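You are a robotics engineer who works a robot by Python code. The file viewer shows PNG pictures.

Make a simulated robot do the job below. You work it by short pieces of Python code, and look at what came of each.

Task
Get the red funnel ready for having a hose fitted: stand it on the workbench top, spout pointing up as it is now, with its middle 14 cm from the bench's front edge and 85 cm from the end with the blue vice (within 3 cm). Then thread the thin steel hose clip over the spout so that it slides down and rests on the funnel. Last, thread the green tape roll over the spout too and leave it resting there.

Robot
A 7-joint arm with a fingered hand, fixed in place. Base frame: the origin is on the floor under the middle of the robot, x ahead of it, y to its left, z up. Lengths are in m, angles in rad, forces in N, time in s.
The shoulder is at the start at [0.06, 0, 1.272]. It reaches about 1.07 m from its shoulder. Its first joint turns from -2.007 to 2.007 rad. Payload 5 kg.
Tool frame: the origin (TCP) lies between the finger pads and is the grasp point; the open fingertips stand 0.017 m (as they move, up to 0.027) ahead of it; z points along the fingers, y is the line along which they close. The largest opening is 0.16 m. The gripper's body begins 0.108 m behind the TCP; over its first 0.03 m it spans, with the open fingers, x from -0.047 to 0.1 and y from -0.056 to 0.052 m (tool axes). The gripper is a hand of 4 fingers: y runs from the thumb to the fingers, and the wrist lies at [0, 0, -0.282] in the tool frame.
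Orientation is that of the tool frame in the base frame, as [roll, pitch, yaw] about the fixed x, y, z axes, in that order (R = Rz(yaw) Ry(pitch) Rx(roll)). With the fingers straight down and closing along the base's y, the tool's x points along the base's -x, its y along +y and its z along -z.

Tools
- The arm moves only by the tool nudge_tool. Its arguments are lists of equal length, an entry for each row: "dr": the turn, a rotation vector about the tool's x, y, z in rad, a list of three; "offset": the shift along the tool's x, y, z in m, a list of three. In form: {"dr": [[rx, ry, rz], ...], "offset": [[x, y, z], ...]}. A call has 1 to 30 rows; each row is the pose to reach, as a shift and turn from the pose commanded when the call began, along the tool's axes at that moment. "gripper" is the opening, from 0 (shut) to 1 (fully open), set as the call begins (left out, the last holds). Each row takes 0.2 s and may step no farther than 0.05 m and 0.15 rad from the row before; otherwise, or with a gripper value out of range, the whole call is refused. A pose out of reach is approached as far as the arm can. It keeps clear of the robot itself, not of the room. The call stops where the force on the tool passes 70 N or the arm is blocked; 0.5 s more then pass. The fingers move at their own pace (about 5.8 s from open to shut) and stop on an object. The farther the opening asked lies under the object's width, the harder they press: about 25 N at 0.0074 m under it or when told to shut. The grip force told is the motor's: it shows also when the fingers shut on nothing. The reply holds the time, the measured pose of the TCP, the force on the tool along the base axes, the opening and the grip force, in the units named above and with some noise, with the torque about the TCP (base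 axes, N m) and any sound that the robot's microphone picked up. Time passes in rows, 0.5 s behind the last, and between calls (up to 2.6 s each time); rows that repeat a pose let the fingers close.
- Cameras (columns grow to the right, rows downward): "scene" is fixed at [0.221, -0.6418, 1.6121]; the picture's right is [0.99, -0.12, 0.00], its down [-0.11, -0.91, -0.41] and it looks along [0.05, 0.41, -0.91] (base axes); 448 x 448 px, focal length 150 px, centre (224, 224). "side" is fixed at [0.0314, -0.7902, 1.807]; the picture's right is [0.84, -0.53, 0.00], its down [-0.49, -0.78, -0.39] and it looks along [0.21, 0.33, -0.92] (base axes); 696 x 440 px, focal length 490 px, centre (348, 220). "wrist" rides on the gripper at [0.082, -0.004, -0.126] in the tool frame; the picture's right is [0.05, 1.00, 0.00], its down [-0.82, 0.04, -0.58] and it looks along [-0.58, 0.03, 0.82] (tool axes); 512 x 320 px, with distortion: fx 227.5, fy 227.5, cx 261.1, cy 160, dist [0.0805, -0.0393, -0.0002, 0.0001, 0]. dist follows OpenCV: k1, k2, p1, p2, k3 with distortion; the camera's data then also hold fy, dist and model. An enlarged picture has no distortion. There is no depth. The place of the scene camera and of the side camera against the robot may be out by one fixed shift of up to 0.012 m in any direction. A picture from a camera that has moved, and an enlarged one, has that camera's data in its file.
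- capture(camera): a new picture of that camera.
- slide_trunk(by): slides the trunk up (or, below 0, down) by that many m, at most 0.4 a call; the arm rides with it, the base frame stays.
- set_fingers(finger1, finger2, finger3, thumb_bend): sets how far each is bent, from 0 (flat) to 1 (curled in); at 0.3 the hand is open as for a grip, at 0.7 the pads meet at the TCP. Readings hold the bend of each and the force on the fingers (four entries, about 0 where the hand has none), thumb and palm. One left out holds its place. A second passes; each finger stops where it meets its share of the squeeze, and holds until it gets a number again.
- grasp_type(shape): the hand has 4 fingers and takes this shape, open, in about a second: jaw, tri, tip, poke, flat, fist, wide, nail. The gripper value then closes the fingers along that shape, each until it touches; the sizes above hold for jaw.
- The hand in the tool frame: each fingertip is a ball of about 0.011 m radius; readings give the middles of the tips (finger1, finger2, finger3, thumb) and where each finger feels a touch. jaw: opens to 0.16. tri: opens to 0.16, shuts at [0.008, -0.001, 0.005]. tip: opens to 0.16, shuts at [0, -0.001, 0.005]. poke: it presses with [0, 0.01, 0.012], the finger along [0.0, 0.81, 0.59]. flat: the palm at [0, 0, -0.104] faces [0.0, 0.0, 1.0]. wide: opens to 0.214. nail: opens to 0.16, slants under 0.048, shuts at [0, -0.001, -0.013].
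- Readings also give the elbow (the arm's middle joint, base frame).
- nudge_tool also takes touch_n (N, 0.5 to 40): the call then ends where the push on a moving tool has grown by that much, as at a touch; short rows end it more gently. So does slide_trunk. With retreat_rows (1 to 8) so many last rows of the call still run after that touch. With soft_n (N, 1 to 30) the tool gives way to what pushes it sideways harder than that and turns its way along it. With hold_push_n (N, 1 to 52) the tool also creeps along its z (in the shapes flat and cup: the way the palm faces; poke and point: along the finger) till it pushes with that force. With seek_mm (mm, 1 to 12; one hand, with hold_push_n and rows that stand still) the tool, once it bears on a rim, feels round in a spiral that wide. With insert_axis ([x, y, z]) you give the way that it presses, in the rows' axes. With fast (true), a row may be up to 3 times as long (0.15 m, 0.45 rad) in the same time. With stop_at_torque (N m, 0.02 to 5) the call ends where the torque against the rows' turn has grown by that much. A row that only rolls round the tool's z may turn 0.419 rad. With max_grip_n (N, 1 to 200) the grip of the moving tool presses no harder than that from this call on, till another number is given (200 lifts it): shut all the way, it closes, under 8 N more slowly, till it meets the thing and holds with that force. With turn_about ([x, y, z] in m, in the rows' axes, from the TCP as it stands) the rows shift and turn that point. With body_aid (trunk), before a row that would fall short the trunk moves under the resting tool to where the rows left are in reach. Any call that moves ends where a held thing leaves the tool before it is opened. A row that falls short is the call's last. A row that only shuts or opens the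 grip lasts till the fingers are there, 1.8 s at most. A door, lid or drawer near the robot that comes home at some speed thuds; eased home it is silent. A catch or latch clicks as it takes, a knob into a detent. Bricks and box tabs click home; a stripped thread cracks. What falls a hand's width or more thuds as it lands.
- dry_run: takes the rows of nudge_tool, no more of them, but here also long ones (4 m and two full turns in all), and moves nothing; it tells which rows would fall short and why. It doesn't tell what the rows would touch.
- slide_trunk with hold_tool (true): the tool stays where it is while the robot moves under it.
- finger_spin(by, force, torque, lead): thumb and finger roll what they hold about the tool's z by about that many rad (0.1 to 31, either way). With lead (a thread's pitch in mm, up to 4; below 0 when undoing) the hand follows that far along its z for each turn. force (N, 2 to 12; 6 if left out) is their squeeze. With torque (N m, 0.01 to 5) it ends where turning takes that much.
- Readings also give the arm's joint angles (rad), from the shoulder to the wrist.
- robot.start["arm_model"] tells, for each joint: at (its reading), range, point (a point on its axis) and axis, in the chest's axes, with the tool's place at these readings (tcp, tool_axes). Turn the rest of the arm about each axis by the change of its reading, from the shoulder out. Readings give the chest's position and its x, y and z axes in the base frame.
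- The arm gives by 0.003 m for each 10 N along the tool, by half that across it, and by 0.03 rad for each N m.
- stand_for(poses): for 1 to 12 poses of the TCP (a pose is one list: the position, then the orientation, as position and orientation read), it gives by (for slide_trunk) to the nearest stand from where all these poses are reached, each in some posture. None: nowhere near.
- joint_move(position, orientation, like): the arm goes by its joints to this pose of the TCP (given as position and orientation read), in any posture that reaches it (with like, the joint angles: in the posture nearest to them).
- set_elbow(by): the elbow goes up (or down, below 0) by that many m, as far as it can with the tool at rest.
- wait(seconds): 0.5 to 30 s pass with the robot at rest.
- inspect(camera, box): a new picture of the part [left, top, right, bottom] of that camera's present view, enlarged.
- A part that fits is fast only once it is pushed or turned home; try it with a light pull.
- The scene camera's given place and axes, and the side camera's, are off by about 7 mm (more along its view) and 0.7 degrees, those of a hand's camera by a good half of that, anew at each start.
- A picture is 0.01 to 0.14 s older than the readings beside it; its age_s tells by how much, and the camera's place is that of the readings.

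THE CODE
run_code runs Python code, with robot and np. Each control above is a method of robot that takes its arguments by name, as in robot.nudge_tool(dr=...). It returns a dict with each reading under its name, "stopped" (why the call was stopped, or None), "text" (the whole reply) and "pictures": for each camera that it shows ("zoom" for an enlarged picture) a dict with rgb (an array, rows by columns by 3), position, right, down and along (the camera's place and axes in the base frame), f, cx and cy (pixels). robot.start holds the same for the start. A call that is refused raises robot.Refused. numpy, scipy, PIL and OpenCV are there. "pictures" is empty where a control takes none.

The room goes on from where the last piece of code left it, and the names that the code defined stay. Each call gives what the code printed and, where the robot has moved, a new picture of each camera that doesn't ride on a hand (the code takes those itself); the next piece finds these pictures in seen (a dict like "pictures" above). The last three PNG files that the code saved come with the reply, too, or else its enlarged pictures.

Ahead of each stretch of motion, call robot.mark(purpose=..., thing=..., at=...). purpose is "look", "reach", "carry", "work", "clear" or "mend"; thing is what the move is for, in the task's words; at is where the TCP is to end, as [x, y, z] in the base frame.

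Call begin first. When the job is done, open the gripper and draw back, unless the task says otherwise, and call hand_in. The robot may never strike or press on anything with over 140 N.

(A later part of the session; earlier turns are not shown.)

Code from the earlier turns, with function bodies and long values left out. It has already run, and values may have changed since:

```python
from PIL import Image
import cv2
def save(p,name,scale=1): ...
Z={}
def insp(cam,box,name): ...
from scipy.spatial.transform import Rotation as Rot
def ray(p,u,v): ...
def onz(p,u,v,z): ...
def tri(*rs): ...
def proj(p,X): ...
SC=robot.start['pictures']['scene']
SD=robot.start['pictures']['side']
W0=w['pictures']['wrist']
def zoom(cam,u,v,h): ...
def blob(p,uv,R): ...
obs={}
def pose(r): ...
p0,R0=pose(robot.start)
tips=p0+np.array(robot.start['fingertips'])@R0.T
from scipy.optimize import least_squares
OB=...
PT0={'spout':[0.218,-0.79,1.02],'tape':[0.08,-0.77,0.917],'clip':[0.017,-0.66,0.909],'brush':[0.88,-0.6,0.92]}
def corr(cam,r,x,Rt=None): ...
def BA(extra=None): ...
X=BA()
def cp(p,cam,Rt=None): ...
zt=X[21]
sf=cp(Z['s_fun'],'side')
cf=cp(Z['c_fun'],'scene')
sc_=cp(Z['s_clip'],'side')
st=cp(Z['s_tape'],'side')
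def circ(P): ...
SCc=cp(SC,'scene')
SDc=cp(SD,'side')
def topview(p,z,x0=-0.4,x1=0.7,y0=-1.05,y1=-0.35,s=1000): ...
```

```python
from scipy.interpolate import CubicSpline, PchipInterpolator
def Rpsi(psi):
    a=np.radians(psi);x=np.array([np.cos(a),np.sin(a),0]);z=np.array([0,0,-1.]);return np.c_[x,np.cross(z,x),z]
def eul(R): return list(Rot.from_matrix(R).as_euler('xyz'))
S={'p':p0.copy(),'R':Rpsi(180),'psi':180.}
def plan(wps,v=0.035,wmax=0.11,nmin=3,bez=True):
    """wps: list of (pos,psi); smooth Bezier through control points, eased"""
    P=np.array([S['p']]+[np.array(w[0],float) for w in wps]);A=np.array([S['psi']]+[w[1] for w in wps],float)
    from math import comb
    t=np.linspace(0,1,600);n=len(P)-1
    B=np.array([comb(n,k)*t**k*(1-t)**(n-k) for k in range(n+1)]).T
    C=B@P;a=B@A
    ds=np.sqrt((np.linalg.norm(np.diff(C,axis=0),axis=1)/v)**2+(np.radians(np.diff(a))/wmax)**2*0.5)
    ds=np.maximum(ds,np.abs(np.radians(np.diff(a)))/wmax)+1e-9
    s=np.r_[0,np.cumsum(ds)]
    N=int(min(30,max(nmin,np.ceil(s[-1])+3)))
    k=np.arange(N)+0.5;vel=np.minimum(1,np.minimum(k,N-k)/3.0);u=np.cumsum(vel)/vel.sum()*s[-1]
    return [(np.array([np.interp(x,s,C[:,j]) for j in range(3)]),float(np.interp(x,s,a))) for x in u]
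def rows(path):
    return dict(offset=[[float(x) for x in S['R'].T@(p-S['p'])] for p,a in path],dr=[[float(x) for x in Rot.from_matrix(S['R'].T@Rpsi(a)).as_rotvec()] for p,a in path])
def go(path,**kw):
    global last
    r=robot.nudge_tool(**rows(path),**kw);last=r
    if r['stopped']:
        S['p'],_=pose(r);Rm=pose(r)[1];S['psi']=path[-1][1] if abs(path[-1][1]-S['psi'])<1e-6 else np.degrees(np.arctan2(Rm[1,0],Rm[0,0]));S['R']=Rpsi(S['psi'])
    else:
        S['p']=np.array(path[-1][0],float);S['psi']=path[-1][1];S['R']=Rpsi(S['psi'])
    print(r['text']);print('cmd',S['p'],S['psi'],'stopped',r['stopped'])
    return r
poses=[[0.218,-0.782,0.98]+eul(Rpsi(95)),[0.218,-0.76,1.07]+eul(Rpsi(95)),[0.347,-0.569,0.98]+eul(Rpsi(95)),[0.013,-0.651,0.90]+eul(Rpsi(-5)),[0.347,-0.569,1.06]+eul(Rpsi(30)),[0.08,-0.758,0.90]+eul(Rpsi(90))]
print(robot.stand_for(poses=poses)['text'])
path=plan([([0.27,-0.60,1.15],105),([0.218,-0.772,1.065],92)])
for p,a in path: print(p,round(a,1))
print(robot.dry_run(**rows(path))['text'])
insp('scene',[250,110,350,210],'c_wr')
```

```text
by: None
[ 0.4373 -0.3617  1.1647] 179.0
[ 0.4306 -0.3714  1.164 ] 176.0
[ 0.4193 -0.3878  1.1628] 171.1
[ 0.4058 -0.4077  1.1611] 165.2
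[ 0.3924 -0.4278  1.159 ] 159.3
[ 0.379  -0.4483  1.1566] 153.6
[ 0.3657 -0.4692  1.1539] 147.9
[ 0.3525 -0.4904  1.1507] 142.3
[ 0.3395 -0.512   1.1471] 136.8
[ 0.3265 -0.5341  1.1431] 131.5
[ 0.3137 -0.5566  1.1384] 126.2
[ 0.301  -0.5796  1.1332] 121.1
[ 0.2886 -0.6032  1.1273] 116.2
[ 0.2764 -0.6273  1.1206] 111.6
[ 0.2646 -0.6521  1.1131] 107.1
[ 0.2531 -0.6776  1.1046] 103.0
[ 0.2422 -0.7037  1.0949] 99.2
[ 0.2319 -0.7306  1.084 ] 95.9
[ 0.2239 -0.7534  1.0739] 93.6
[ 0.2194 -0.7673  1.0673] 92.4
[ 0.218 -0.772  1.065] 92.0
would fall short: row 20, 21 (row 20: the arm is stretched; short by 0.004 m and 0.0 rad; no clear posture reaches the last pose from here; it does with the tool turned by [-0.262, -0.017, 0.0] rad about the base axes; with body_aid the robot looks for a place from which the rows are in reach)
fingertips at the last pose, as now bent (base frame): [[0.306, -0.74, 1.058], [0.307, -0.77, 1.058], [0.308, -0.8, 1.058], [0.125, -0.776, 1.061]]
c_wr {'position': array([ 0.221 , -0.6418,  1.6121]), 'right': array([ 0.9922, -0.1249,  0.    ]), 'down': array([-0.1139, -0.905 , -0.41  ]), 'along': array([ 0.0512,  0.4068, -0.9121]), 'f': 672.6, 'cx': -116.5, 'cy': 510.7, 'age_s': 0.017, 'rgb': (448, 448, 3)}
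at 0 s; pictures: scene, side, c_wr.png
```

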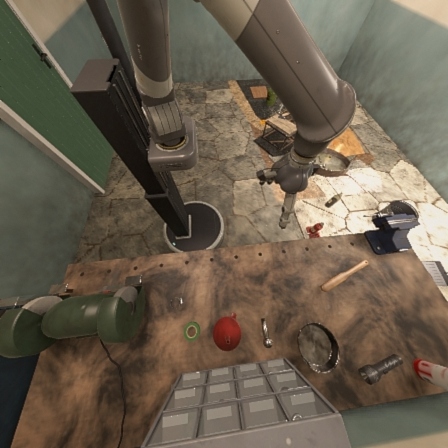

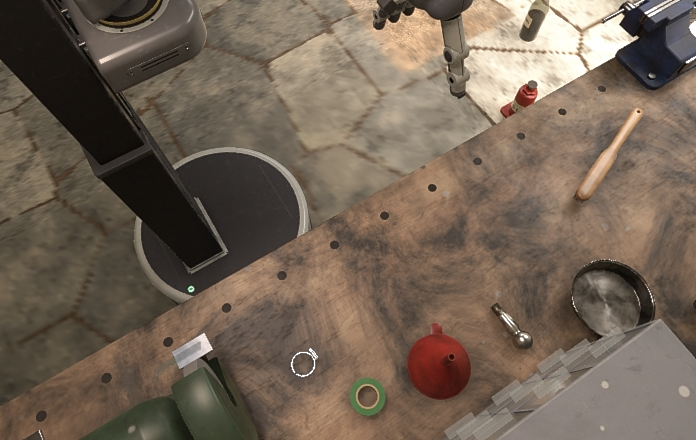

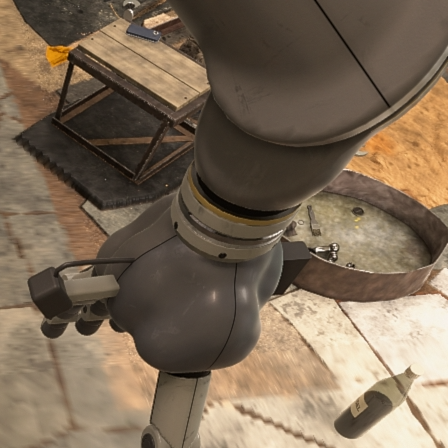

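```python
from math import comb
def Rpt(psi,tilt=0.):
    # tilt>0: wrist leans to the camera side
    return Rpsi(psi)@Rot.from_rotvec([0,-np.radians(tilt),0]).as_matrix()
S={'p':p0.copy(),'a':np.array([180.,0.])}
def plan(wps,v=0.036,wmax=0.12,nmin=3,ramp=3):
    P=np.array([S['p']]+[np.array(w[0],float) for w in wps]);A=np.array([S['a']]+[w[1] for w in wps],float)
    t=np.linspace(0,1,800);n=len(P)-1
    B=np.array([comb(n,k)*t**k*(1-t)**(n-k) for k in range(n+1)]).T
    return timing(B@P,B@A,v,wmax,nmin,ramp)
def timing(C,a,v=0.036,wmax=0.12,nmin=3,ramp=3):
    ds=np.maximum(np.linalg.norm(np.diff(C,axis=0),axis=1)/v,np.linalg.norm(np.radians(np.diff(a,axis=0)),axis=1)/wmax)+1e-9
    s=np.r_[0,np.cumsum(ds)]
    N=int(min(30,max(nmin,np.ceil(s[-1])+ramp)))
    k=np.arange(N)+0.5;vel=np.minimum(1,np.minimum(k,N-k)/max(ramp,0.5));u=np.cumsum(vel)/vel.sum()*s[-1]
    return [(np.array([np.interp(x,s,C[:,j]) for j in range(3)]),np.array([np.interp(x,s,a[:,j]) for j in range(2)])) for x in u]
def rows(path):
    R=Rpt(*S['a'])
    return dict(offset=[[float(x) for x in R.T@(p-S['p'])] for p,a in path],dr=[[float(x) for x in Rot.from_matrix(R.T@Rpt(*a)).as_rotvec()] for p,a in path])
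def go(path,**kw):
    global last
    r=robot.nudge_tool(**rows(path),**kw);last=r
    if r['stopped']:
        S['p']=pose(r)[0]
        i=int(np.argmin([np.linalg.norm(p-S['p']) for p,a in path]));S['a']=np.array(path[i][1],float)
    else:
        S['p']=np.array(path[-1][0],float);S['a']=np.array(path[-1][1],float)
    print(r['text']);print('cmd',S['p'],S['a'],'stopped',r['stopped'],'rot err',Rot.from_matrix(pose(r)[1]@Rpt(*S['a']).T).as_rotvec())
    return r
print(Rpt(95,15))
poses=[[0.218,-0.782,0.98]+eul(Rpt(98,15)),[0.218,-0.76,1.06]+eul(Rpt(98,15)),[0.347,-0.569,0.98]+eul(Rpt(98,15)),[0.013,-0.651,0.90]+eul(Rpsi(-5)),[0.347,-0.569,1.06]+eul(Rpsi(30)),[0.08,-0.758,0.90]+eul(Rpsi(90))]
print(robot.stand_for(poses=poses)['text'])
path=plan([([0.25,-0.62,1.16],(105,13)),([0.216,-0.762,1.055],(98,15))])
print(len(path))
print(robot.dry_run(**rows(path))['text'])
full=[path[10],path[-1]]+[(np.array(p),np.array(a,float)) for p,a in [([0.218,-0.782,0.98],(98,15)),([0.218,-0.77,1.02],(98,15)),([0.347,-0.569,0.98],(98,15)),([0.347,-0.569,1.05],(98,15)),([0.013,-0.651,0.96],(-5,0)),([0.013,-0.651,0.90],(-5,0)),([0.347,-0.569,1.06],(40,0)),([0.347,-0.569,0.96],(40,0)),([0.347,-0.569,1.06],(40,0)),([0.08,-0.758,0.96],(90,0)),([0.08,-0.758,0.90],(90,0)),([0.347,-0.569,1.06],(90,0))]]
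print(robot.dry_run(**rows(full))['text'])
```

```text
[[-0.0842  0.9962  0.0226]
 [ 0.9623  0.0872 -0.2578]
 [-0.2588  0.     -0.9659]]
by: None
18
every row is in reach
fingertips at the last pose, as now bent (base frame): [[0.3, -0.723, 1.04], [0.304, -0.752, 1.048], [0.308, -0.781, 1.056], [0.124, -0.777, 1.051]]
would fall short: row 7, 8, 9 (row 7: joint 1, 7 at its end (1 is at the shoulder); short by 0.217 m and 2.723 rad; another posture of the arm reaches the last pose; with body_aid the robot looks for a place from which the rows are in reach)
fingertips at the last pose, as now bent (base frame): [[0.436, -0.54, 1.052], [0.436, -0.57, 1.052], [0.436, -0.6, 1.052], [0.254, -0.57, 1.055]]
at 0 s; pictures: scene, side
```

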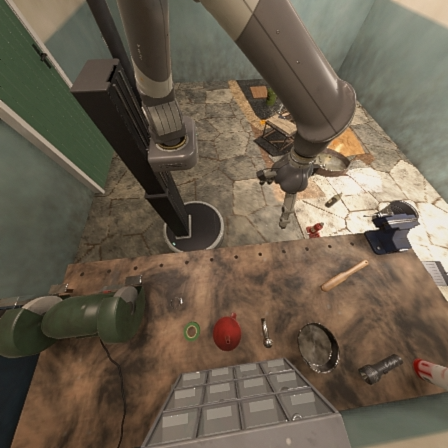

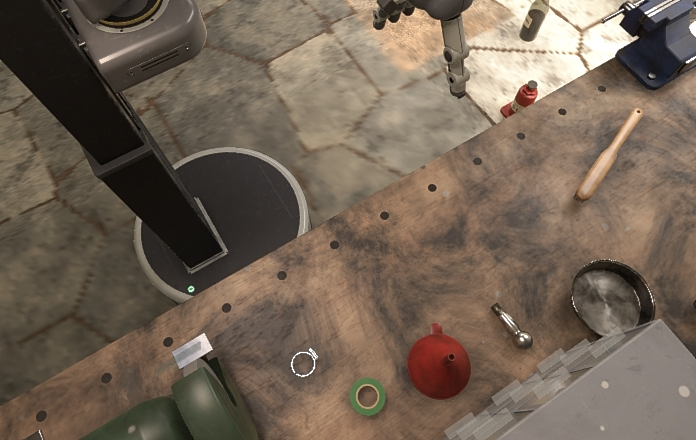

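```python
for q in poses: print(np.array(q),robot.stand_for(poses=[q])['text'])
full=[path[10],path[-1]]+[(np.array(p),np.array(a,float)) for p,a in [([0.218,-0.782,0.98],(98,15)),([0.218,-0.77,1.02],(98,15)),([0.347,-0.569,0.98],(98,15)),([0.347,-0.569,1.05],(98,15)),([0.013,-0.651,0.96],(3,0)),([0.013,-0.651,0.90],(3,0)),([0.347,-0.569,1.06],(40,0)),([0.347,-0.569,0.96],(40,0)),([0.347,-0.569,1.06],(40,0)),([0.08,-0.758,0.96],(90,0)),([0.08,-0.758,0.90],(90,0)),([0.347,-0.569,1.06],(90,0))]]
print(robot.dry_run(**rows(full))['text'])
```

```text
[ 0.218  -0.782   0.98    3.1416  0.2618  1.7104] by: 0.0
[ 0.218  -0.76    1.06    3.1416  0.2618  1.7104] by: 0.0
[ 0.347  -0.569   0.98    3.1416  0.2618  1.7104] by: 0.0
[ 0.013  -0.651   0.9     3.1416  0.     -0.0873] by: 0.0
[ 0.347  -0.569   1.06    3.1416  0.      0.5236] by: 0.0
[ 0.08   -0.758   0.9     3.1416  0.      1.5708] by: None
every row is in reach
fingertips at the last pose, as now bent (base frame): [[0.436, -0.54, 1.052], [0.436, -0.57, 1.052], [0.436, -0.6, 1.052], [0.254, -0.57, 1.055]]
at 0 s; pictures: scene, side
```

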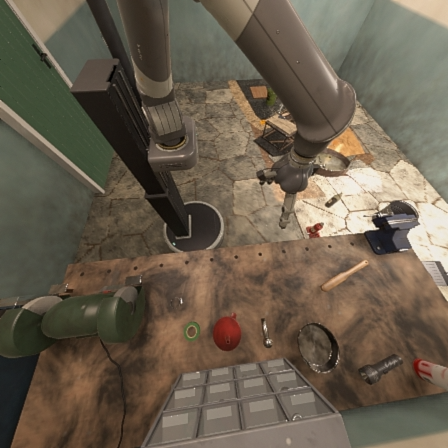

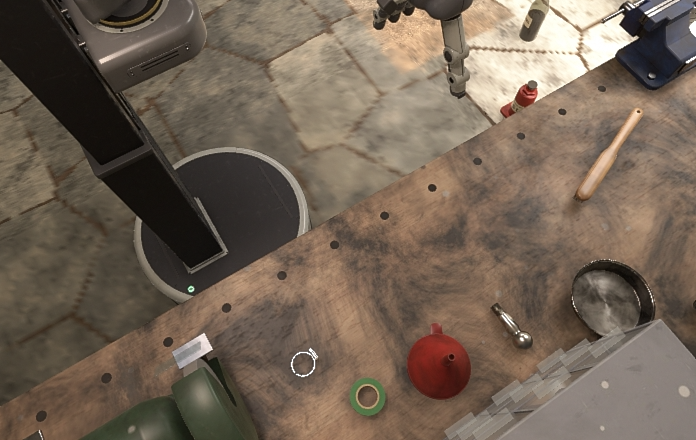

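```python
robot.mark(purpose='reach',thing='red funnel',at=[0.218,-0.782,0.984])
r=robot.grasp_type(shape='tip');print(r['fingertips'])
path=plan([([0.25,-0.62,1.16],(105,13)),([0.216,-0.762,1.055],(98,15))],v=0.034)
r=go(path,gripper=0.33)
def wcap(name):
    c=robot.capture(camera='wrist');p=c['pictures']['wrist'];save(p,name+'.png',2);return p
W1=wcap('w1');r1=r
```

```text
[[0.0297, 0.1241, -0.014], [-0.0004, 0.0903, 0.0075], [-0.03, 0.1232, -0.0146], [0.0002, -0.0936, 0.0038]]
t: 5.0
position: [0.2155, -0.7632, 1.0537]
orientation: [-3.139, 0.26, 1.713]
contact_force: [-0.6, -0.8, 0.1]
moment: [0.0, 0.0, 0.0]
gripper_width: 0.052
grasp_force: 0.2
shape: tip
bend: [0.01, 0.57, 0.01, 0.57]
finger forces: [0.0, 0.0, 0.0, 0.0, 0.0, 0.0]
fingertips: [[0.0301, 0.1253, -0.0154], [-0.0002, 0.0357, 0.0059], [-0.0303, 0.1244, -0.0149], [0.0001, -0.0383, 0.0036]]
joint angles: [1.403, 0.948, 0.073, 1.084, -0.37, 1.0, -1.719]
elbow: [0.1179, -0.331, 1.4662]
joints allow a turn about the tool's z of: [5.411, -1.571]
trunk travel left (down, up): [-0.881, 0.109]
chest position: [0.0001, 0.0006, 1.2717]
chest axes: [[1.0, 0.0, -0.0001], [0.0, 1.0, 0.0002], [0.0001, -0.0002, 1.0]]
cmd [ 0.216 -0.762  1.055] [98. 15.] stopped None rot err [0.0014 0.0027 0.0019]
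at 5 s; pictures: scene, side, w1.png
```

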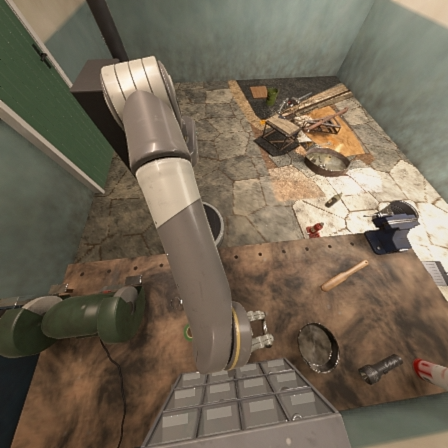

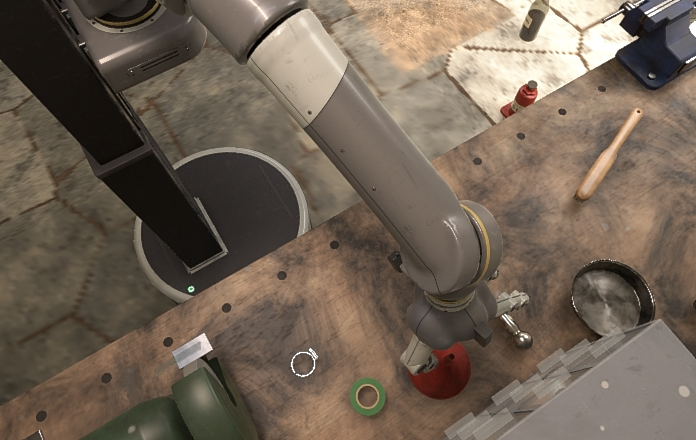

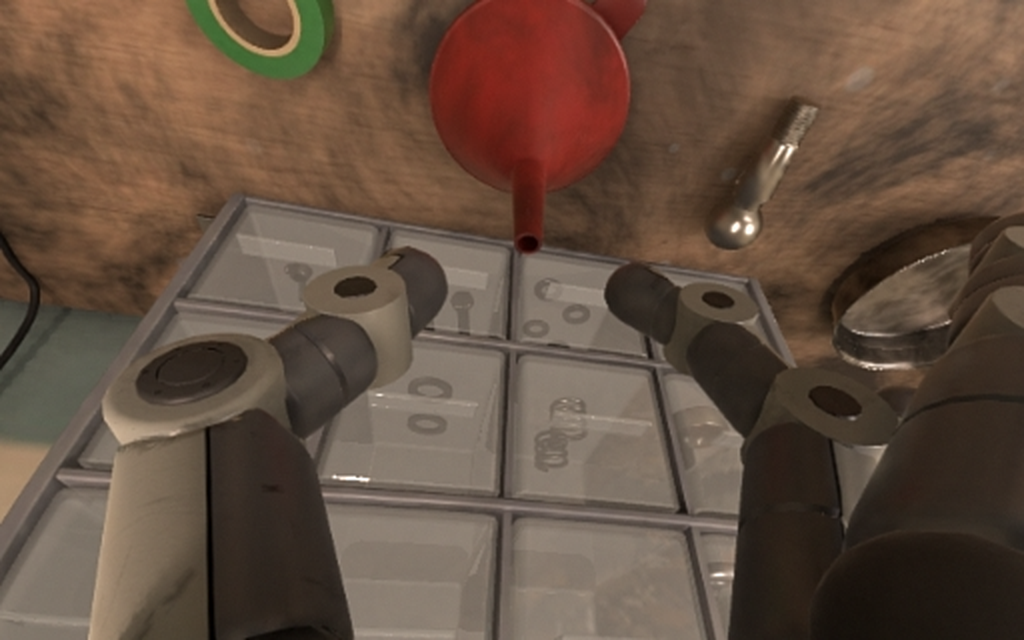

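```python
p1,R1=pose(r1)
insp('wrist',[204,0,324,135],'w1_fun')
insp('side',[385,250,535,410],'s1_hand')
q=cp(Z['w1_fun'],'wrist',R1)
print(proj(q,[[0.2181,-0.7814,1.0094],[0.2185,-0.782,0.9576]]))
im=np.ascontiguousarray(q['rgb']).astype(np.uint8).copy()
im=cv2.resize(im,None,fx=2,fy=2,interpolation=cv2.INTER_CUBIC)
def drawc(im,q,c,r,s=2,col=(0,255,0),n=48):
    a=np.linspace(0,2*np.pi,n,endpoint=False)
    for u in proj(q,np.array(c)+r*np.c_[np.cos(a),np.sin(a),0*a])*s: cv2.circle(im,(int(u[0]),int(u[1])),1,col,-1)
drawc(im,q,[0.2185,-0.782,zt+0.005],0.0575);drawc(im,q,[0.2181,-0.7814,1.0094],0.0061,n=16);drawc(im,q,[0.2185,-0.782,0.9576],0.0088,n=16)
Image.fromarray(im).save('ov.png')
```

```text
w1_fun {'position': array([ 0.1954, -0.657 ,  1.1555]), 'right': array([ 0.9811,  0.1924, -0.0174]), 'down': array([ 0.1368, -0.6284,  0.7657]), 'along': array([ 0.1364, -0.7537, -0.6429]), 'f': 557.3, 'cx': 248.9, 'cy': 380.8, 'age_s': 0.038, 'rgb': (320, 512, 3)}
s1_hand {'position': array([ 0.0314, -0.7902,  1.807 ]), 'right': array([ 0.8449, -0.5349,  0.    ]), 'down': array([-0.4935, -0.7796, -0.3857]), 'along': array([ 0.2063,  0.3259, -0.9226]), 'f': 1348.1, 'cx': 40.0, 'cy': -82.5, 'age_s': 0.035, 'rgb': (440, 696, 3)}
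[[251.8085 287.541 ]
 [254.3203 203.8826]]
at 5 s; pictures: w1_fun.png, s1_hand.png, ov.png
```

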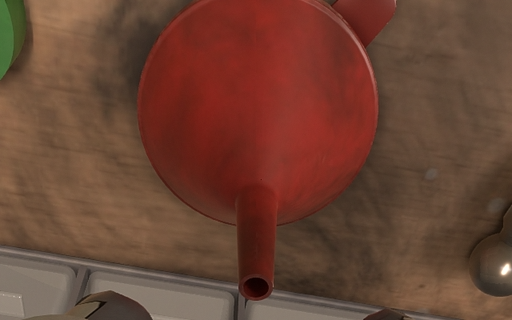

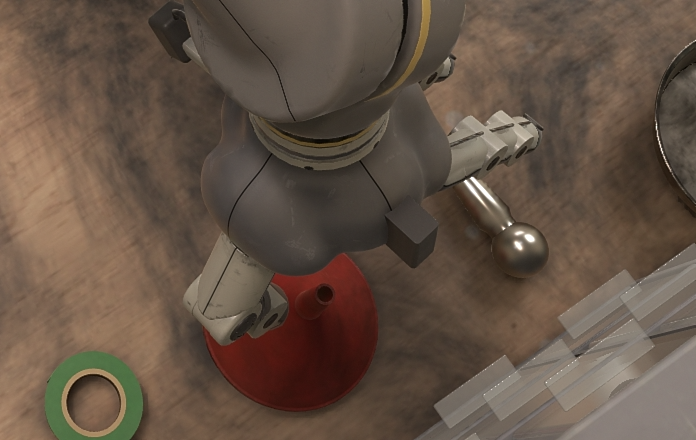

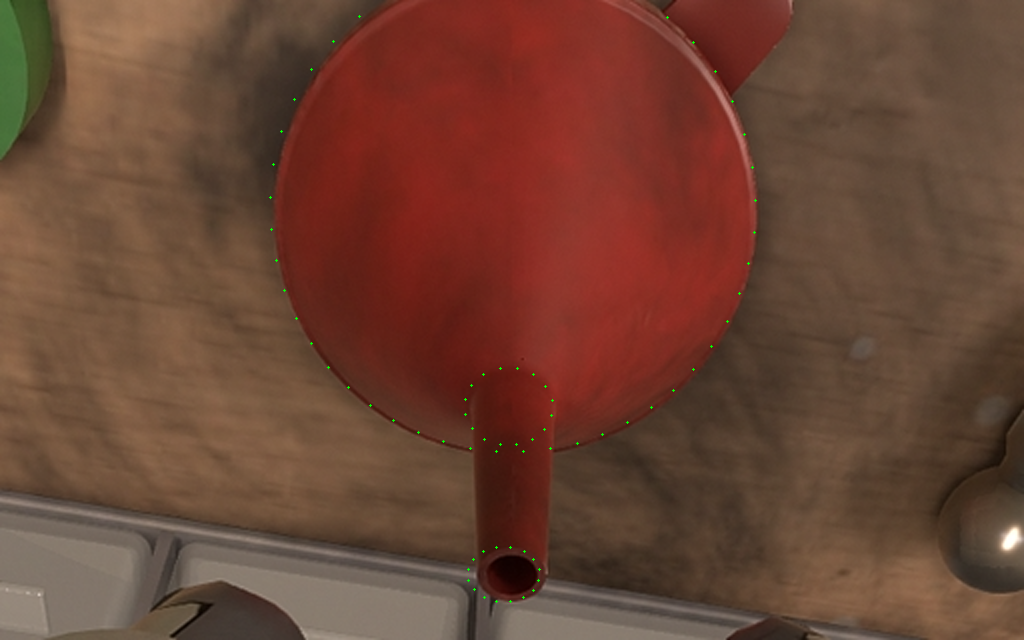

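```python
OB.append(('wrist',ray(Z['w1_fun'],256,287),('p','spout'),0.003,R1))
X=BA();zt=X[21]
print(proj(cp(W1,'wrist',R1),p1+np.array(r1['fingertips'])@R1.T)*2)
Rg=Rpt(98,15)
G=np.array([0.2192,-0.7815,0.983])-Rg@np.array([0,-0.0012,0.0047])
print(G)
robot.mark(purpose='reach',thing='red funnel',at=[float(x) for x in G])
path=plan([(G+[0,0.003,0.035],(98,15)),(G+[0.0003,0.0005,0.0005],(98,15))],v=0.015,ramp=2)
r=go(path,gripper=0.22)
W2=wcap('w2');r2=r
insp('wrist',[204,100,324,200],'w2_fun')
```

```text
cost 6.743154097080327 
scene [-0.0016  0.001   0.004   0.0034 -0.0106  0.0113] 
side [-0.0005  0.0053 -0.0036 -0.0023 -0.0011  0.006 ] 
wrist [-0.002  -0.0006  0.0003 -0.0005  0.0015 -0.0013] 
shift [-0.0031  0.009   0.0005] 
bench [ 0.8849  0.42   -0.484   0.1194 -0.0003] [0.0036 0.0015 0.0011 0.0008 0.0028]
spout [ 0.219  -0.7806  1.01  ] [0.0013 0.0025 0.0028]
tape [ 0.0815 -0.7576  0.9054] [0.0015 0.0026 0.0043]
clip [ 0.0143 -0.6507  0.8958] [0.0017 0.0022 0.0045]
brush [ 0.8836 -0.5829  0.9255] [0.0051 0.0021 0.004 ]
[[1024.7322  242.4882]
 [ 633.4479  286.1521]
 [ 897.3942  408.4728]
 [ 409.3008  278.0435]]
[ 0.2202 -0.7801  0.9875]
t: 6.8
position: [0.2187, -0.779, 0.9882]
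orientation: [-3.139, 0.262, 1.713]
contact_force: [0.2, 0.1, 0.0]
moment: [0.01, 0.01, 0.03]
gripper_width: 0.0338
grasp_force: 0.1
shape: tip
bend: [0.01, 0.62, 0.01, 0.61]
finger forces: [0.1, 0.0, 0.0, 0.0, 0.0, 0.1]
fingertips: [[0.0301, 0.1253, -0.0154], [-0.0001, 0.0267, 0.0061], [-0.0303, 0.1244, -0.0149], [-0.0001, -0.0311, 0.0034]]
joint angles: [1.396, 1.089, 0.072, 0.99, -0.36, 0.941, -1.698]
elbow: [0.1277, -0.3545, 1.4187]
joints allow a turn about the tool's z of: [5.411, -1.571]
trunk travel left (down, up): [-0.881, 0.109]
chest position: [-0.0, 0.0006, 1.2717]
chest axes: [[1.0, 0.0, 0.0], [0.0, 1.0, 0.0001], [0.0, -0.0001, 1.0]]
cmd [ 0.2205 -0.7796  0.988 ] [98. 15.] stopped None rot err [-0.0006  0.0025  0.0019]
w2_fun {'position': array([ 0.2019, -0.6721,  1.0889]), 'right': array([ 0.9814,  0.1915, -0.0142]), 'down': array([ 0.1334, -0.6269,  0.7675]), 'along': array([ 0.138 , -0.7551, -0.6408]), 'f': 730.8, 'cx': 246.8, 'cy': 191.7, 'age_s': 0.03, 'rgb': (320, 512, 3)}
at 7 s; pictures: scene, side, w2.png, w2_fun.png
```

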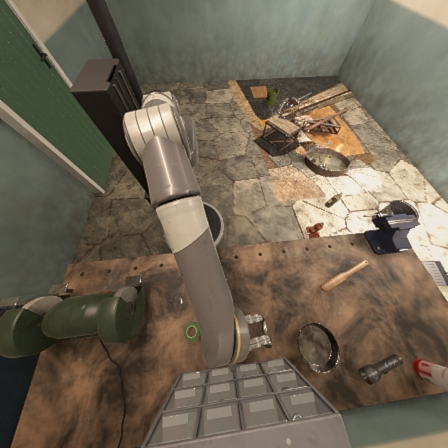

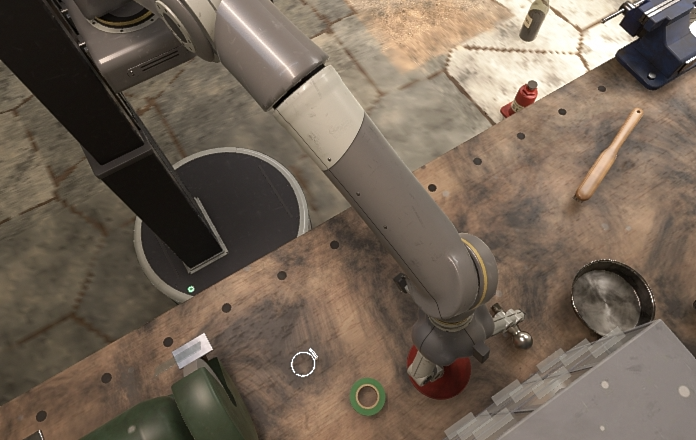

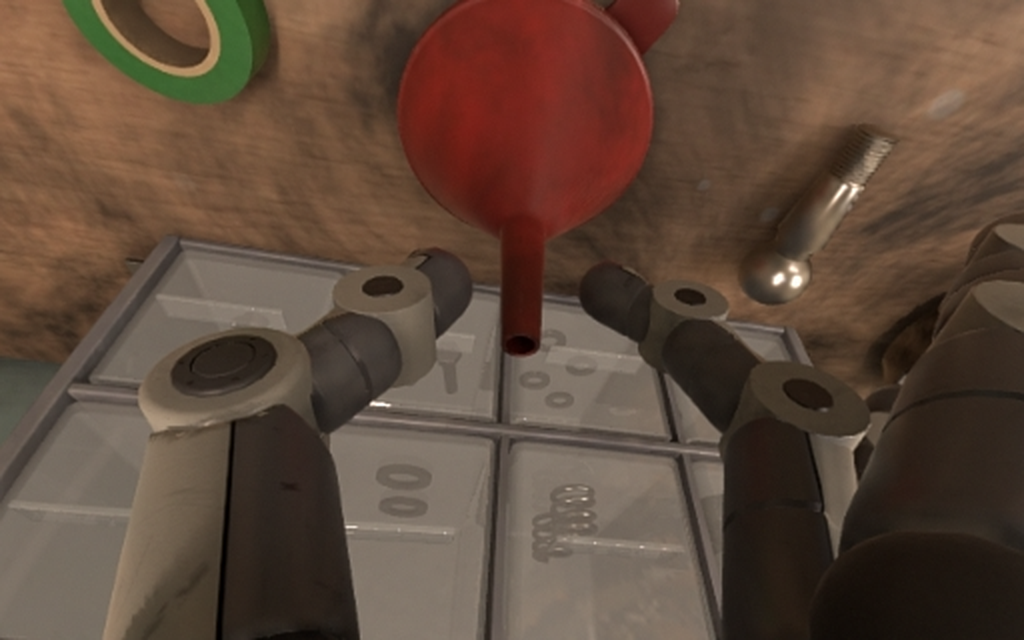

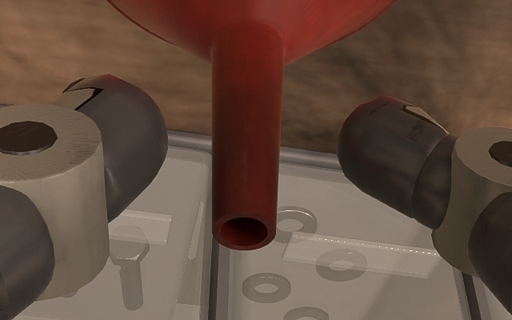

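```python
p2,R2=pose(r2)
t2=p2+np.array(r2['fingertips'])@R2.T
print(proj(cp(Z['w2_fun'],'wrist',R2),np.r_[t2[[1,3]],[[0.219,-0.7806,1.01]]]))
OB.append(('wrist',ray(Z['w2_fun'],244.5,232),('p','spout'),0.004,R2))
OB.append(('wrist',ray(Z['w2_fun'],386,145),('k',t2[1]),0.006,R2))
OB.append(('wrist',ray(Z['w2_fun'],118,127),('k',t2[3]),0.006,R2))
X=BA();zt=X[21]
print('tips mid',t2[[1,3]].mean(0))
```

```text
[[364.9508 136.0461]
 [ 83.2971 130.024 ]
 [233.845  238.0197]]
cost 19.44540809643122 
scene [-0.0018  0.0016  0.0049  0.0012 -0.0104  0.0069] 
side [-0.0021  0.0046 -0.0033 -0.0018 -0.0016  0.0014] 
wrist [ 0.     -0.0061 -0.0027 -0.0091  0.0007  0.0026] 
shift [-0.0056  0.0089  0.0022] 
bench [ 0.8876  0.4176 -0.4861  0.1193 -0.0047] [0.0032 0.0013 0.0009 0.0007 0.0022]
spout [ 0.2158 -0.782   1.0085] [0.0008 0.002  0.0019]
tape [ 0.0779 -0.7581  0.9078] [0.001  0.0022 0.0041]
clip [ 0.0113 -0.6509  0.8982] [0.0013 0.0018 0.0042]
brush [ 0.8807 -0.587   0.9276] [0.0046 0.0016 0.0037]
tips mid [ 0.2167 -0.7806  0.9836]
at 7 s; pictures: none, as the robot has not moved
```

```python
c=robot.capture(camera='wrist');print([k for k in c]);print(c['pictures']['wrist']['position'],W2['position'],W1['position'])
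CM=np.c_[R0.T@np.array(W0['right']),R0.T@np.array(W0['down']),R0.T@np.array(W0['along'])]
CMs=[R.T@np.c_[W['right'],W['down'],W['along']] for R,W in [(Rpt(180,0),W0),(Rpt(98,15),W1),(Rpt(98,15),W2)]]
for m in CMs: print(Rot.from_matrix(m@CMs[0].T).as_rotvec())
CM=Rot.from_matrix(np.array(CMs)).mean().as_matrix();print(CM.T)
CO=np.array([0.082,-0.004,-0.126])
print(Rpt(98,15).T@(W2['position']-S['p']),Rpt(98,15).T@(W1['position']-np.array([0.216,-0.762,1.055])),R0.T@(W0['position']-p0))
def atpose(p,P,R):
    q=dict(p);q['position']=P+R@CO;M=R@CM;q['right'],q['down'],q['along']=M.T;return q
OB=OB[:-4]
P1=np.array([0.216,-0.762,1.055]);P2=S['p'].copy()
OB.append(('wrist',ray(atpose(Z['w1_fun'],P1,Rg),256,287),('p','spout'),0.004,Rg))
q=atpose(Z['w2_fun'],P2,Rg)
OB.append(('wrist',ray(q,244.5,232),('p','spout'),0.005,Rg))
t2=P2+np.array([[0,0.0275,0.006],[0,-0.030,0.0036]])@Rg.T
OB.append(('wrist',ray(q,390,147),('k',t2[0]),0.006,Rg))
OB.append(('wrist',ray(q,116,128),('k',t2[1]),0.006,Rg))
X=BA();zt=X[21]
print(t2.mean(0))
```

```text
['stopped', 'text', 'taken', 'pictures']
[ 0.2019 -0.6721  1.0889] [ 0.2019 -0.6721  1.0889] [ 0.1954 -0.657   1.1555]
[-0.  0.  0.]
[ 0.0022  0.0058 -0.005 ]
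[-0.0008  0.0033 -0.0032]
[[ 0.0544  0.9985  0.0013]
 [-0.8162  0.0452 -0.576 ]
 [-0.5752  0.0303  0.8174]]
[ 0.0793 -0.0035 -0.1257] [ 0.0772 -0.0058 -0.1247] [ 0.0818 -0.0075 -0.1252]
cost 13.700494333567761 
scene [-0.0013  0.0016  0.0042  0.0009 -0.0106  0.0091] 
side [-0.001   0.0056 -0.0038 -0.0034 -0.0016  0.0037] 
wrist [-0.003  -0.0029 -0.0013 -0.0055  0.0031  0.0011] 
shift [-0.0033  0.0103  0.0005] 
bench [ 0.8856  0.42   -0.4845  0.1193 -0.0025] [0.0032 0.0013 0.0009 0.0007 0.0023]
spout [ 0.2188 -0.7803  1.0082] [0.0008 0.0021 0.0021]
tape [ 0.0812 -0.757   0.9062] [0.0011 0.0023 0.0041]
clip [ 0.0144 -0.65    0.8965] [0.0014 0.0019 0.0043]
brush [ 0.883  -0.5843  0.9259] [0.0047 0.0016 0.0038]
[ 0.2195 -0.781   0.9834]
at 7 s; pictures: none, as the robot has not moved
```

```python
def hold(n): return [(S['p'].copy(),S['a'].copy())]*n
r=go(hold(2),gripper=0.0,max_grip_n=10)
W3=wcap('w3')
```

```text
t: 8.7
position: [0.2187, -0.779, 0.9881]
orientation: [-3.139, 0.262, 1.713]
contact_force: [0.5, -0.4, 0.2]
mean force: [-0.01, 0.08, 0.17]
moment: [0.01, -0.02, -0.03]
gripper_width: 0.0127
grasp_force: 9.6
shape: tip
bend: [0.15, 0.67, 0.16, 0.67]
finger forces: [0.1, 8.5, 0.0, 0.0, 8.6, 0.1]
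fingertips: [[0.0305, 0.1081, -0.0021], [-0.0002, 0.0174, 0.0057], [-0.0306, 0.1083, -0.002], [0.0004, -0.0181, 0.0039]]
touch: [-, [0.0004, 0.0093, 0.0056], -, [0.0001, -0.007, 0.0045]]
joint angles: [1.396, 1.089, 0.072, 0.99, -0.36, 0.941, -1.698]
elbow: [0.126, -0.3552, 1.4138]
joints allow a turn about the tool's z of: [5.411, -1.571]
trunk travel left (down, up): [-0.881, 0.109]
chest position: [-0.0, 0.0005, 1.2717]
chest axes: [[1.0, 0.0, 0.0], [0.0, 1.0, 0.0002], [0.0, -0.0002, 1.0]]
cmd [ 0.2205 -0.7796  0.988 ] [98. 15.] stopped None rot err [-0.0006  0.0025  0.0019]
at 9 s; pictures: scene, side, w3.png
```

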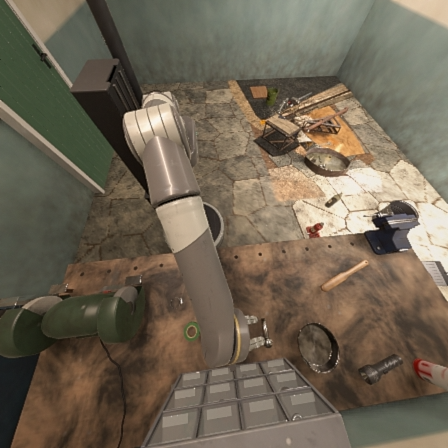

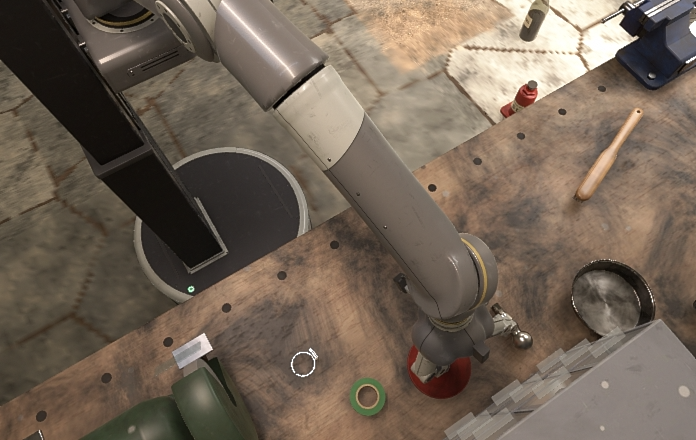

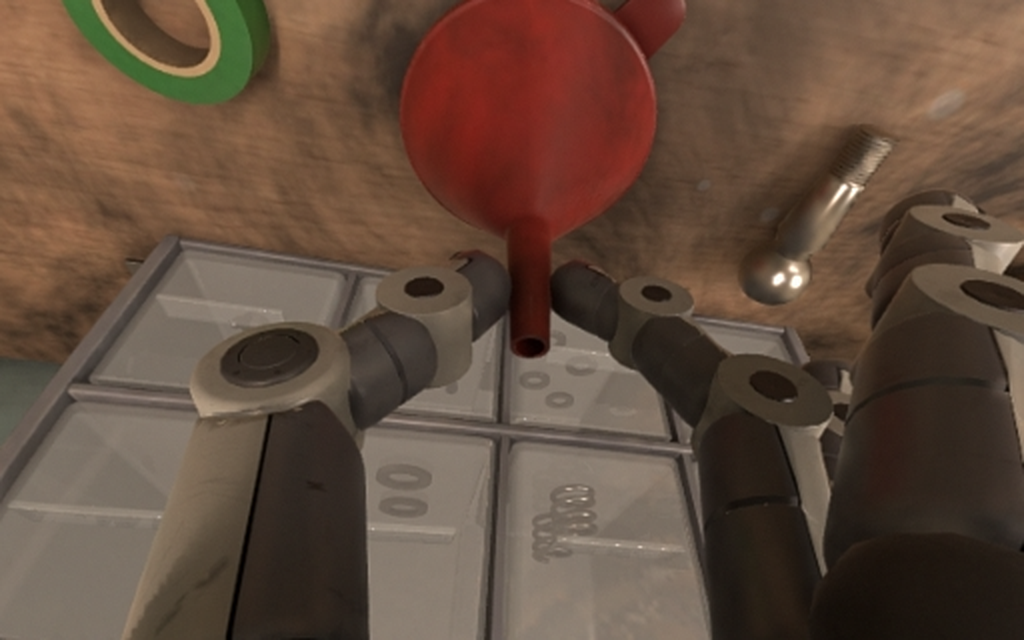

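```python
print('end',[onz(cp(Z['c_end2'],'scene'),*uv,zt) for uv in [(290,82),(328,139)]],[onz(cp(Z['w_end'],'wrist',R0),*uv,zt) for uv in [(130,200),(180,202)]])
print('front',[onz(cp(Z['w_edge'],'wrist',R0),*uv,zt) for uv in [(212,200),(204,5)]],[onz(cp(SD,'side'),*uv,zt) for uv in [(311,227),(600,66)]])
T=np.array([0.346,-0.569,0.988]);A=(98,15)
robot.mark(purpose='carry',thing='red funnel',at=[float(x) for x in T])
s=S['p'].copy()
path=plan([(s+[0,0,0.05],A),(s+[0.02,0.04,0.06],A),(T+[-0.02,-0.04,0.06],A),(T+[0,0,0.05],A),(T+[0,0,0.008],A)],v=0.022,ramp=4)
print(len(path),max(p[2] for p,a in path))
r=go(path)
W4=wcap('w4')
```

```text
end [array([ 1.1934, -0.5421,  0.8856]), array([ 1.1946, -0.6061,  0.8856])] [array([ 1.1896, -0.6387,  0.8856]), array([ 1.1914, -0.5917,  0.8856])]
front [array([ 0.435 , -0.4306,  0.8856]), array([ 0.3717, -0.4301,  0.8856])] [array([ 0.1611, -0.426 ,  0.8856]), array([ 0.9391, -0.435 ,  0.8856])]
18 1.0413728817121124
t: 12.8
position: [0.3456, -0.5703, 0.995]
orientation: [-3.139, 0.26, 1.713]
contact_force: [-0.1, -0.4, -0.6]
moment: [0.03, -0.01, 0.01]
gripper_width: 0.0126
grasp_force: 10.1
shape: tip
bend: [0.27, 0.67, 0.22, 0.67]
finger forces: [0.0, 8.5, 0.0, 0.0, 8.6, 0.0]
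fingertips: [[0.0292, 0.0941, 0.0031], [-0.0002, 0.0174, 0.0057], [-0.0288, 0.0996, 0.0028], [0.0004, -0.0181, 0.0039]]
touch: [-, [0.0007, 0.0086, 0.0053], -, [-0.0003, -0.0078, 0.0039]]
joint angles: [1.075, 0.71, 0.012, 1.719, -0.361, 0.555, -1.169]
elbow: [0.1966, -0.2471, 1.5424]
joints allow a turn about the tool's z of: [5.411, -2.269]
trunk travel left (down, up): [-0.881, 0.109]
chest position: [-0.0005, -0.0003, 1.2726]
chest axes: [[1.0, 0.0, 0.0], [0.0, 1.0, 0.0003], [0.0, -0.0003, 1.0]]
cmd [ 0.346 -0.569  0.996] [98. 15.] stopped None rot err [0.0014 0.0027 0.0019]
at 13 s; pictures: scene, side, w4.png
```

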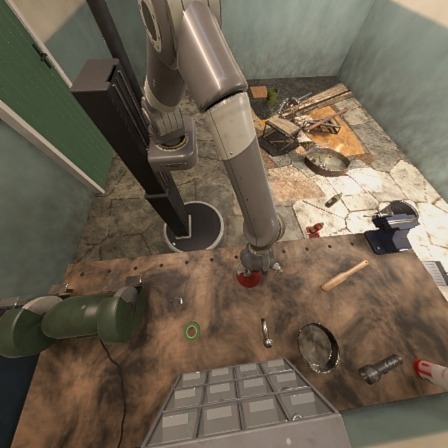

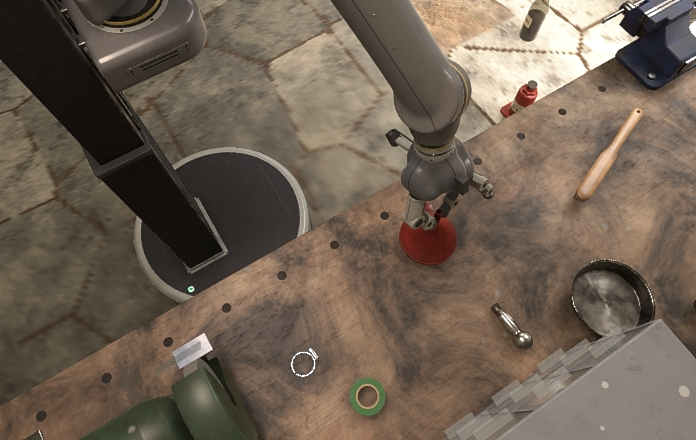

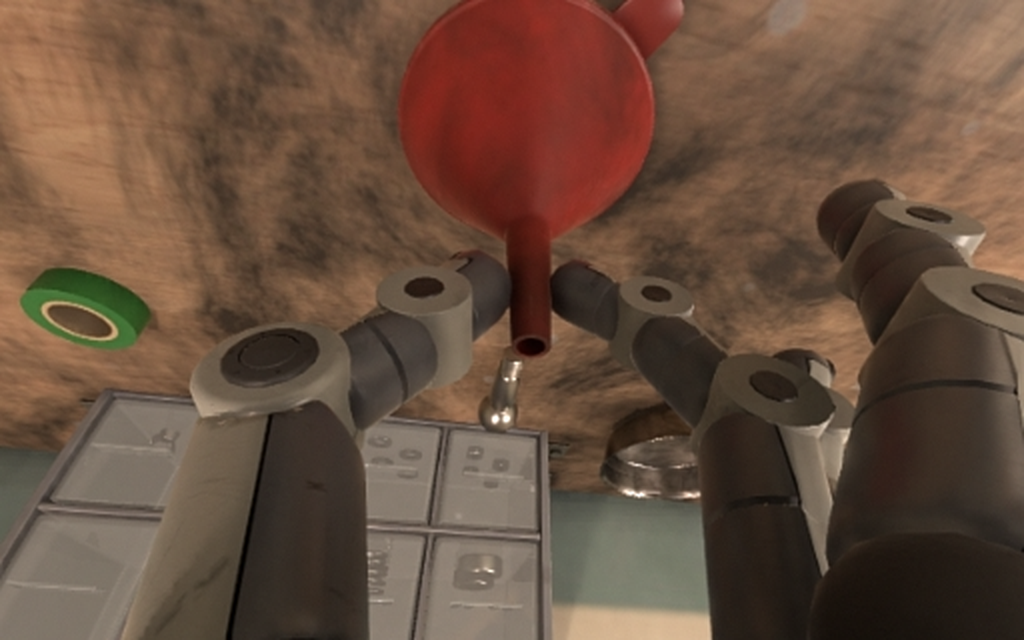

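```python
insp('wrist',[4,120,90,190],'w4_tape');r4=last;P4=S['p'].copy()
s=S['p'].copy()
path=[(s+[-0.0003*k,0,-0.002*k],S['a'].copy()) for k in range(1,7)]
r=go(path,touch_n=2.0)
```

```text
w4_tape {'position': array([ 0.3264, -0.4622,  1.0964]), 'right': array([ 0.9814,  0.1915, -0.0154]), 'down': array([ 0.1344, -0.6271,  0.7672]), 'along': array([ 0.1372, -0.755 , -0.6411]), 'f': 1073.8, 'cx': 1210.3, 'cy': 182.6, 'age_s': 0.026, 'rgb': (320, 512, 3)}
t: 14.6
position: [0.3437, -0.569, 0.9874]
orientation: [-3.139, 0.262, 1.713]
contact_force: [-0.7, 0.4, 2.3]
moment: [-0.04, -0.03, 0.0]
gripper_width: 0.0126
grasp_force: 9.9
shape: tip
bend: [0.27, 0.67, 0.22, 0.67]
finger forces: [0.1, 8.8, 0.1, 0.1, 8.7, 0.1]
fingertips: [[0.0292, 0.0941, 0.0031], [-0.0002, 0.0174, 0.0057], [-0.0288, 0.0996, 0.0028], [0.0004, -0.0181, 0.0039]]
touch: [-, [-0.0002, 0.008, 0.0061], -, [-0.0002, -0.0086, 0.0043]]
joint angles: [1.077, 0.726, 0.01, 1.719, -0.358, 0.534, -1.161]
elbow: [0.1965, -0.2501, 1.5369]
joints allow a turn about the tool's z of: [5.411, -2.269]
trunk travel left (down, up): [-0.882, 0.108]
chest position: [-0.0005, 0.0, 1.2726]
chest axes: [[1.0, 0.0, 0.0], [0.0, 1.0, 0.0], [0.0, 0.0, 1.0]]
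stopped in row 6: the force on the tool changed by as much as was asked; the commanded pose now lies on the row's line, as far along as the tool got
cmd [ 0.3437 -0.569   0.9874] [98. 15.] stopped stopped in row 6: the force on the tool changed by as much as was asked; the commanded pose now lies on the row's line, as far along as the tool got rot err [-0.0006  0.0025  0.0019]
at 15 s; pictures: scene, side, w4_tape.png
```

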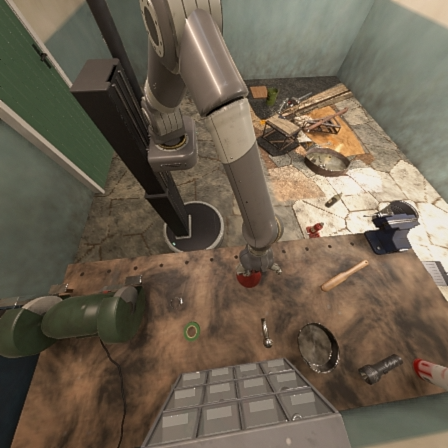

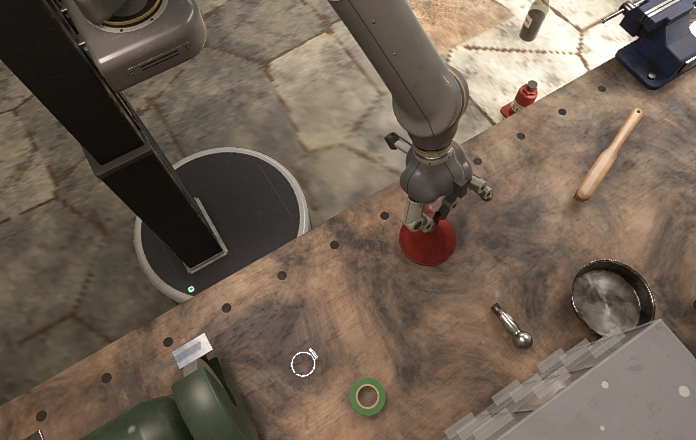

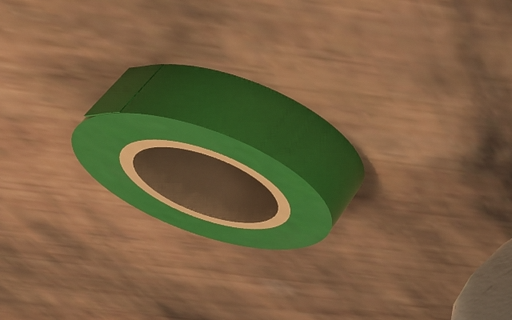

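```python
S['p']=np.array([0.3448,-0.569,0.9872])
p5,R5=pose(last)
insp('side',[380,120,500,270],'s5_hand')
insp('scene',[225,230,300,305],'c5_hand')
insp('scene',[158,283,195,320],'c5_clip')
```

```text
s5_hand {'position': array([ 0.0314, -0.7902,  1.807 ]), 'right': array([ 0.8449, -0.5349,  0.    ]), 'down': array([-0.4935, -0.7796, -0.3857]), 'along': array([ 0.2063,  0.3259, -0.9226]), 'f': 1438.0, 'cx': 78.1, 'cy': 293.3, 'age_s': 0.031, 'rgb': (440, 696, 3)}
c5_hand {'position': array([ 0.221 , -0.6418,  1.6121]), 'right': array([ 0.9922, -0.1249,  0.    ]), 'down': array([-0.1139, -0.905 , -0.41  ]), 'along': array([ 0.0512,  0.4068, -0.9121]), 'f': 896.8, 'cx': -6.0, 'cy': -35.8, 'age_s': 0.026, 'rgb': (448, 448, 3)}
c5_clip {'position': array([ 0.221 , -0.6418,  1.6121]), 'right': array([ 0.9922, -0.1249,  0.    ]), 'down': array([-0.1139, -0.905 , -0.41  ]), 'along': array([ 0.0512,  0.4068, -0.9121]), 'f': 1817.8, 'cx': 799.1, 'cy': -714.4, 'age_s': 0.026, 'rgb': (448, 448, 3)}
at 15 s; pictures: s5_hand.png, c5_hand.png, c5_clip.png
```

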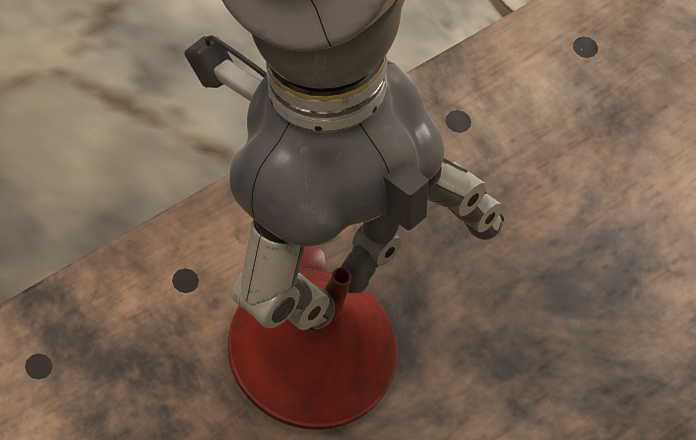

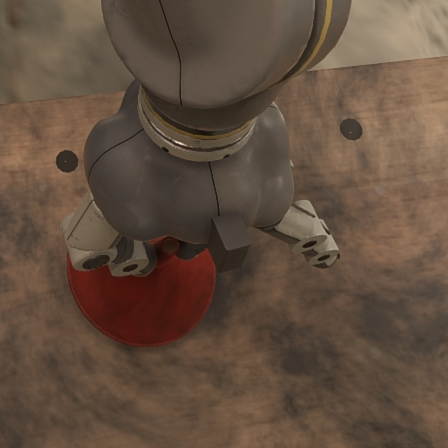

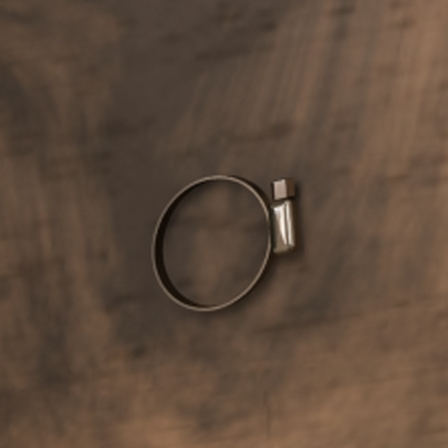

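```python
a=cp(Z['s5_hand'],'side');b=cp(Z['c5_hand'],'scene')
for u,v in [((410,197),(225,251)),((429,181),(251,245)),((411,230),(220,273))]:
    x,e=tri(ray(a,*u),ray(b,*v));print(R5.T@(x-p5),e)
x,e=tri(ray(a,342,275),ray(b,171,244));print('spout',x,e,R5.T@(x-p5))
a=cp(Z['s_gr'],'side');b=cp(Z['c_gr'],'scene')
for u,v in [((329,174),(136,165)),((372,138),(235,116)),((329,47),(230,68)),((206,245),(62,172))]:
    print('grinder',tri(ray(a,*u),ray(b,*v)))
b=cp(Z['c5_clip'],'scene')
print(circ([onz(b,*uv,0.895) for uv in [(151.5,252),(273,232),(220,175),(203,311)]]))
# inner wall bottom at left
for z in [0.895,0.886,0.885,0.883]: print(z,onz(b,154.5,250,z),onz(b,162.5,250,z))
q=cp(atpose(Z['w4_tape'],*pose(r4)),'wrist',pose(r4)[1])
print('tape',tri(ray(q,205,184),ray(cp(Z['s_tape'],'side'),352,217)))
t=onz(q,121,112,0.905);o,d=ray(q,162,65);print(t,tri((t,np.array([0,0,1.])),(o,d)))
```

```text
[-0.064  -0.006  -0.1565] [0.0004404435441521183, 0.00044044354415230123]
[-0.0651  0.0067 -0.1586] [0.00019985407697318994, 0.00019985407697342323]
[-0.0649 -0.0049 -0.1281] [0.0002496767060217914, 0.0002496767060217265]
spout [ 0.3465 -0.5696  1.0075] [3.0377796369758855e-05, 3.037779636953264e-05] [-0.0062  0.0026 -0.0191]
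grinder (array([-0.1019, -0.6072,  1.0912]), [0.00026712868018974816, 0.0002671286801895092])
grinder (array([-0.1034, -0.5707,  0.9531]), [0.0005220994248852081, 0.0005220994248851541])
grinder (array([-0.0972, -0.5324,  0.9841]), [0.0001267002693288532, 0.0001267002693287259])
grinder (array([-0.1524, -0.6058,  1.0906]), [0.0002955733209795881, 0.0002955733209796496])
(array([ 0.0143, -0.6497]), np.float64(0.0422), array([-0., -0.,  0.,  0.]))
0.895 [-0.0058 -0.6498  0.895 ] [-0.003  -0.6501  0.895 ]
0.886 [-0.0085 -0.6501  0.886 ] [-0.0057 -0.6504  0.886 ]
0.885 [-0.0088 -0.6501  0.885 ] [-0.006  -0.6504  0.885 ]
0.883 [-0.0094 -0.6501  0.883 ] [-0.0066 -0.6505  0.883 ]
tape (array([ 0.0808, -0.7562,  0.8999]), [0.0011164769194236856, 0.0011164769194237543])
[ 0.0796 -0.7192  0.905 ] (array([ 0.0794, -0.7191,  0.8875]), [0.00018254385860999676, 0.00018254385860991875])
at 15 s; pictures: none, as the robot has not moved
```

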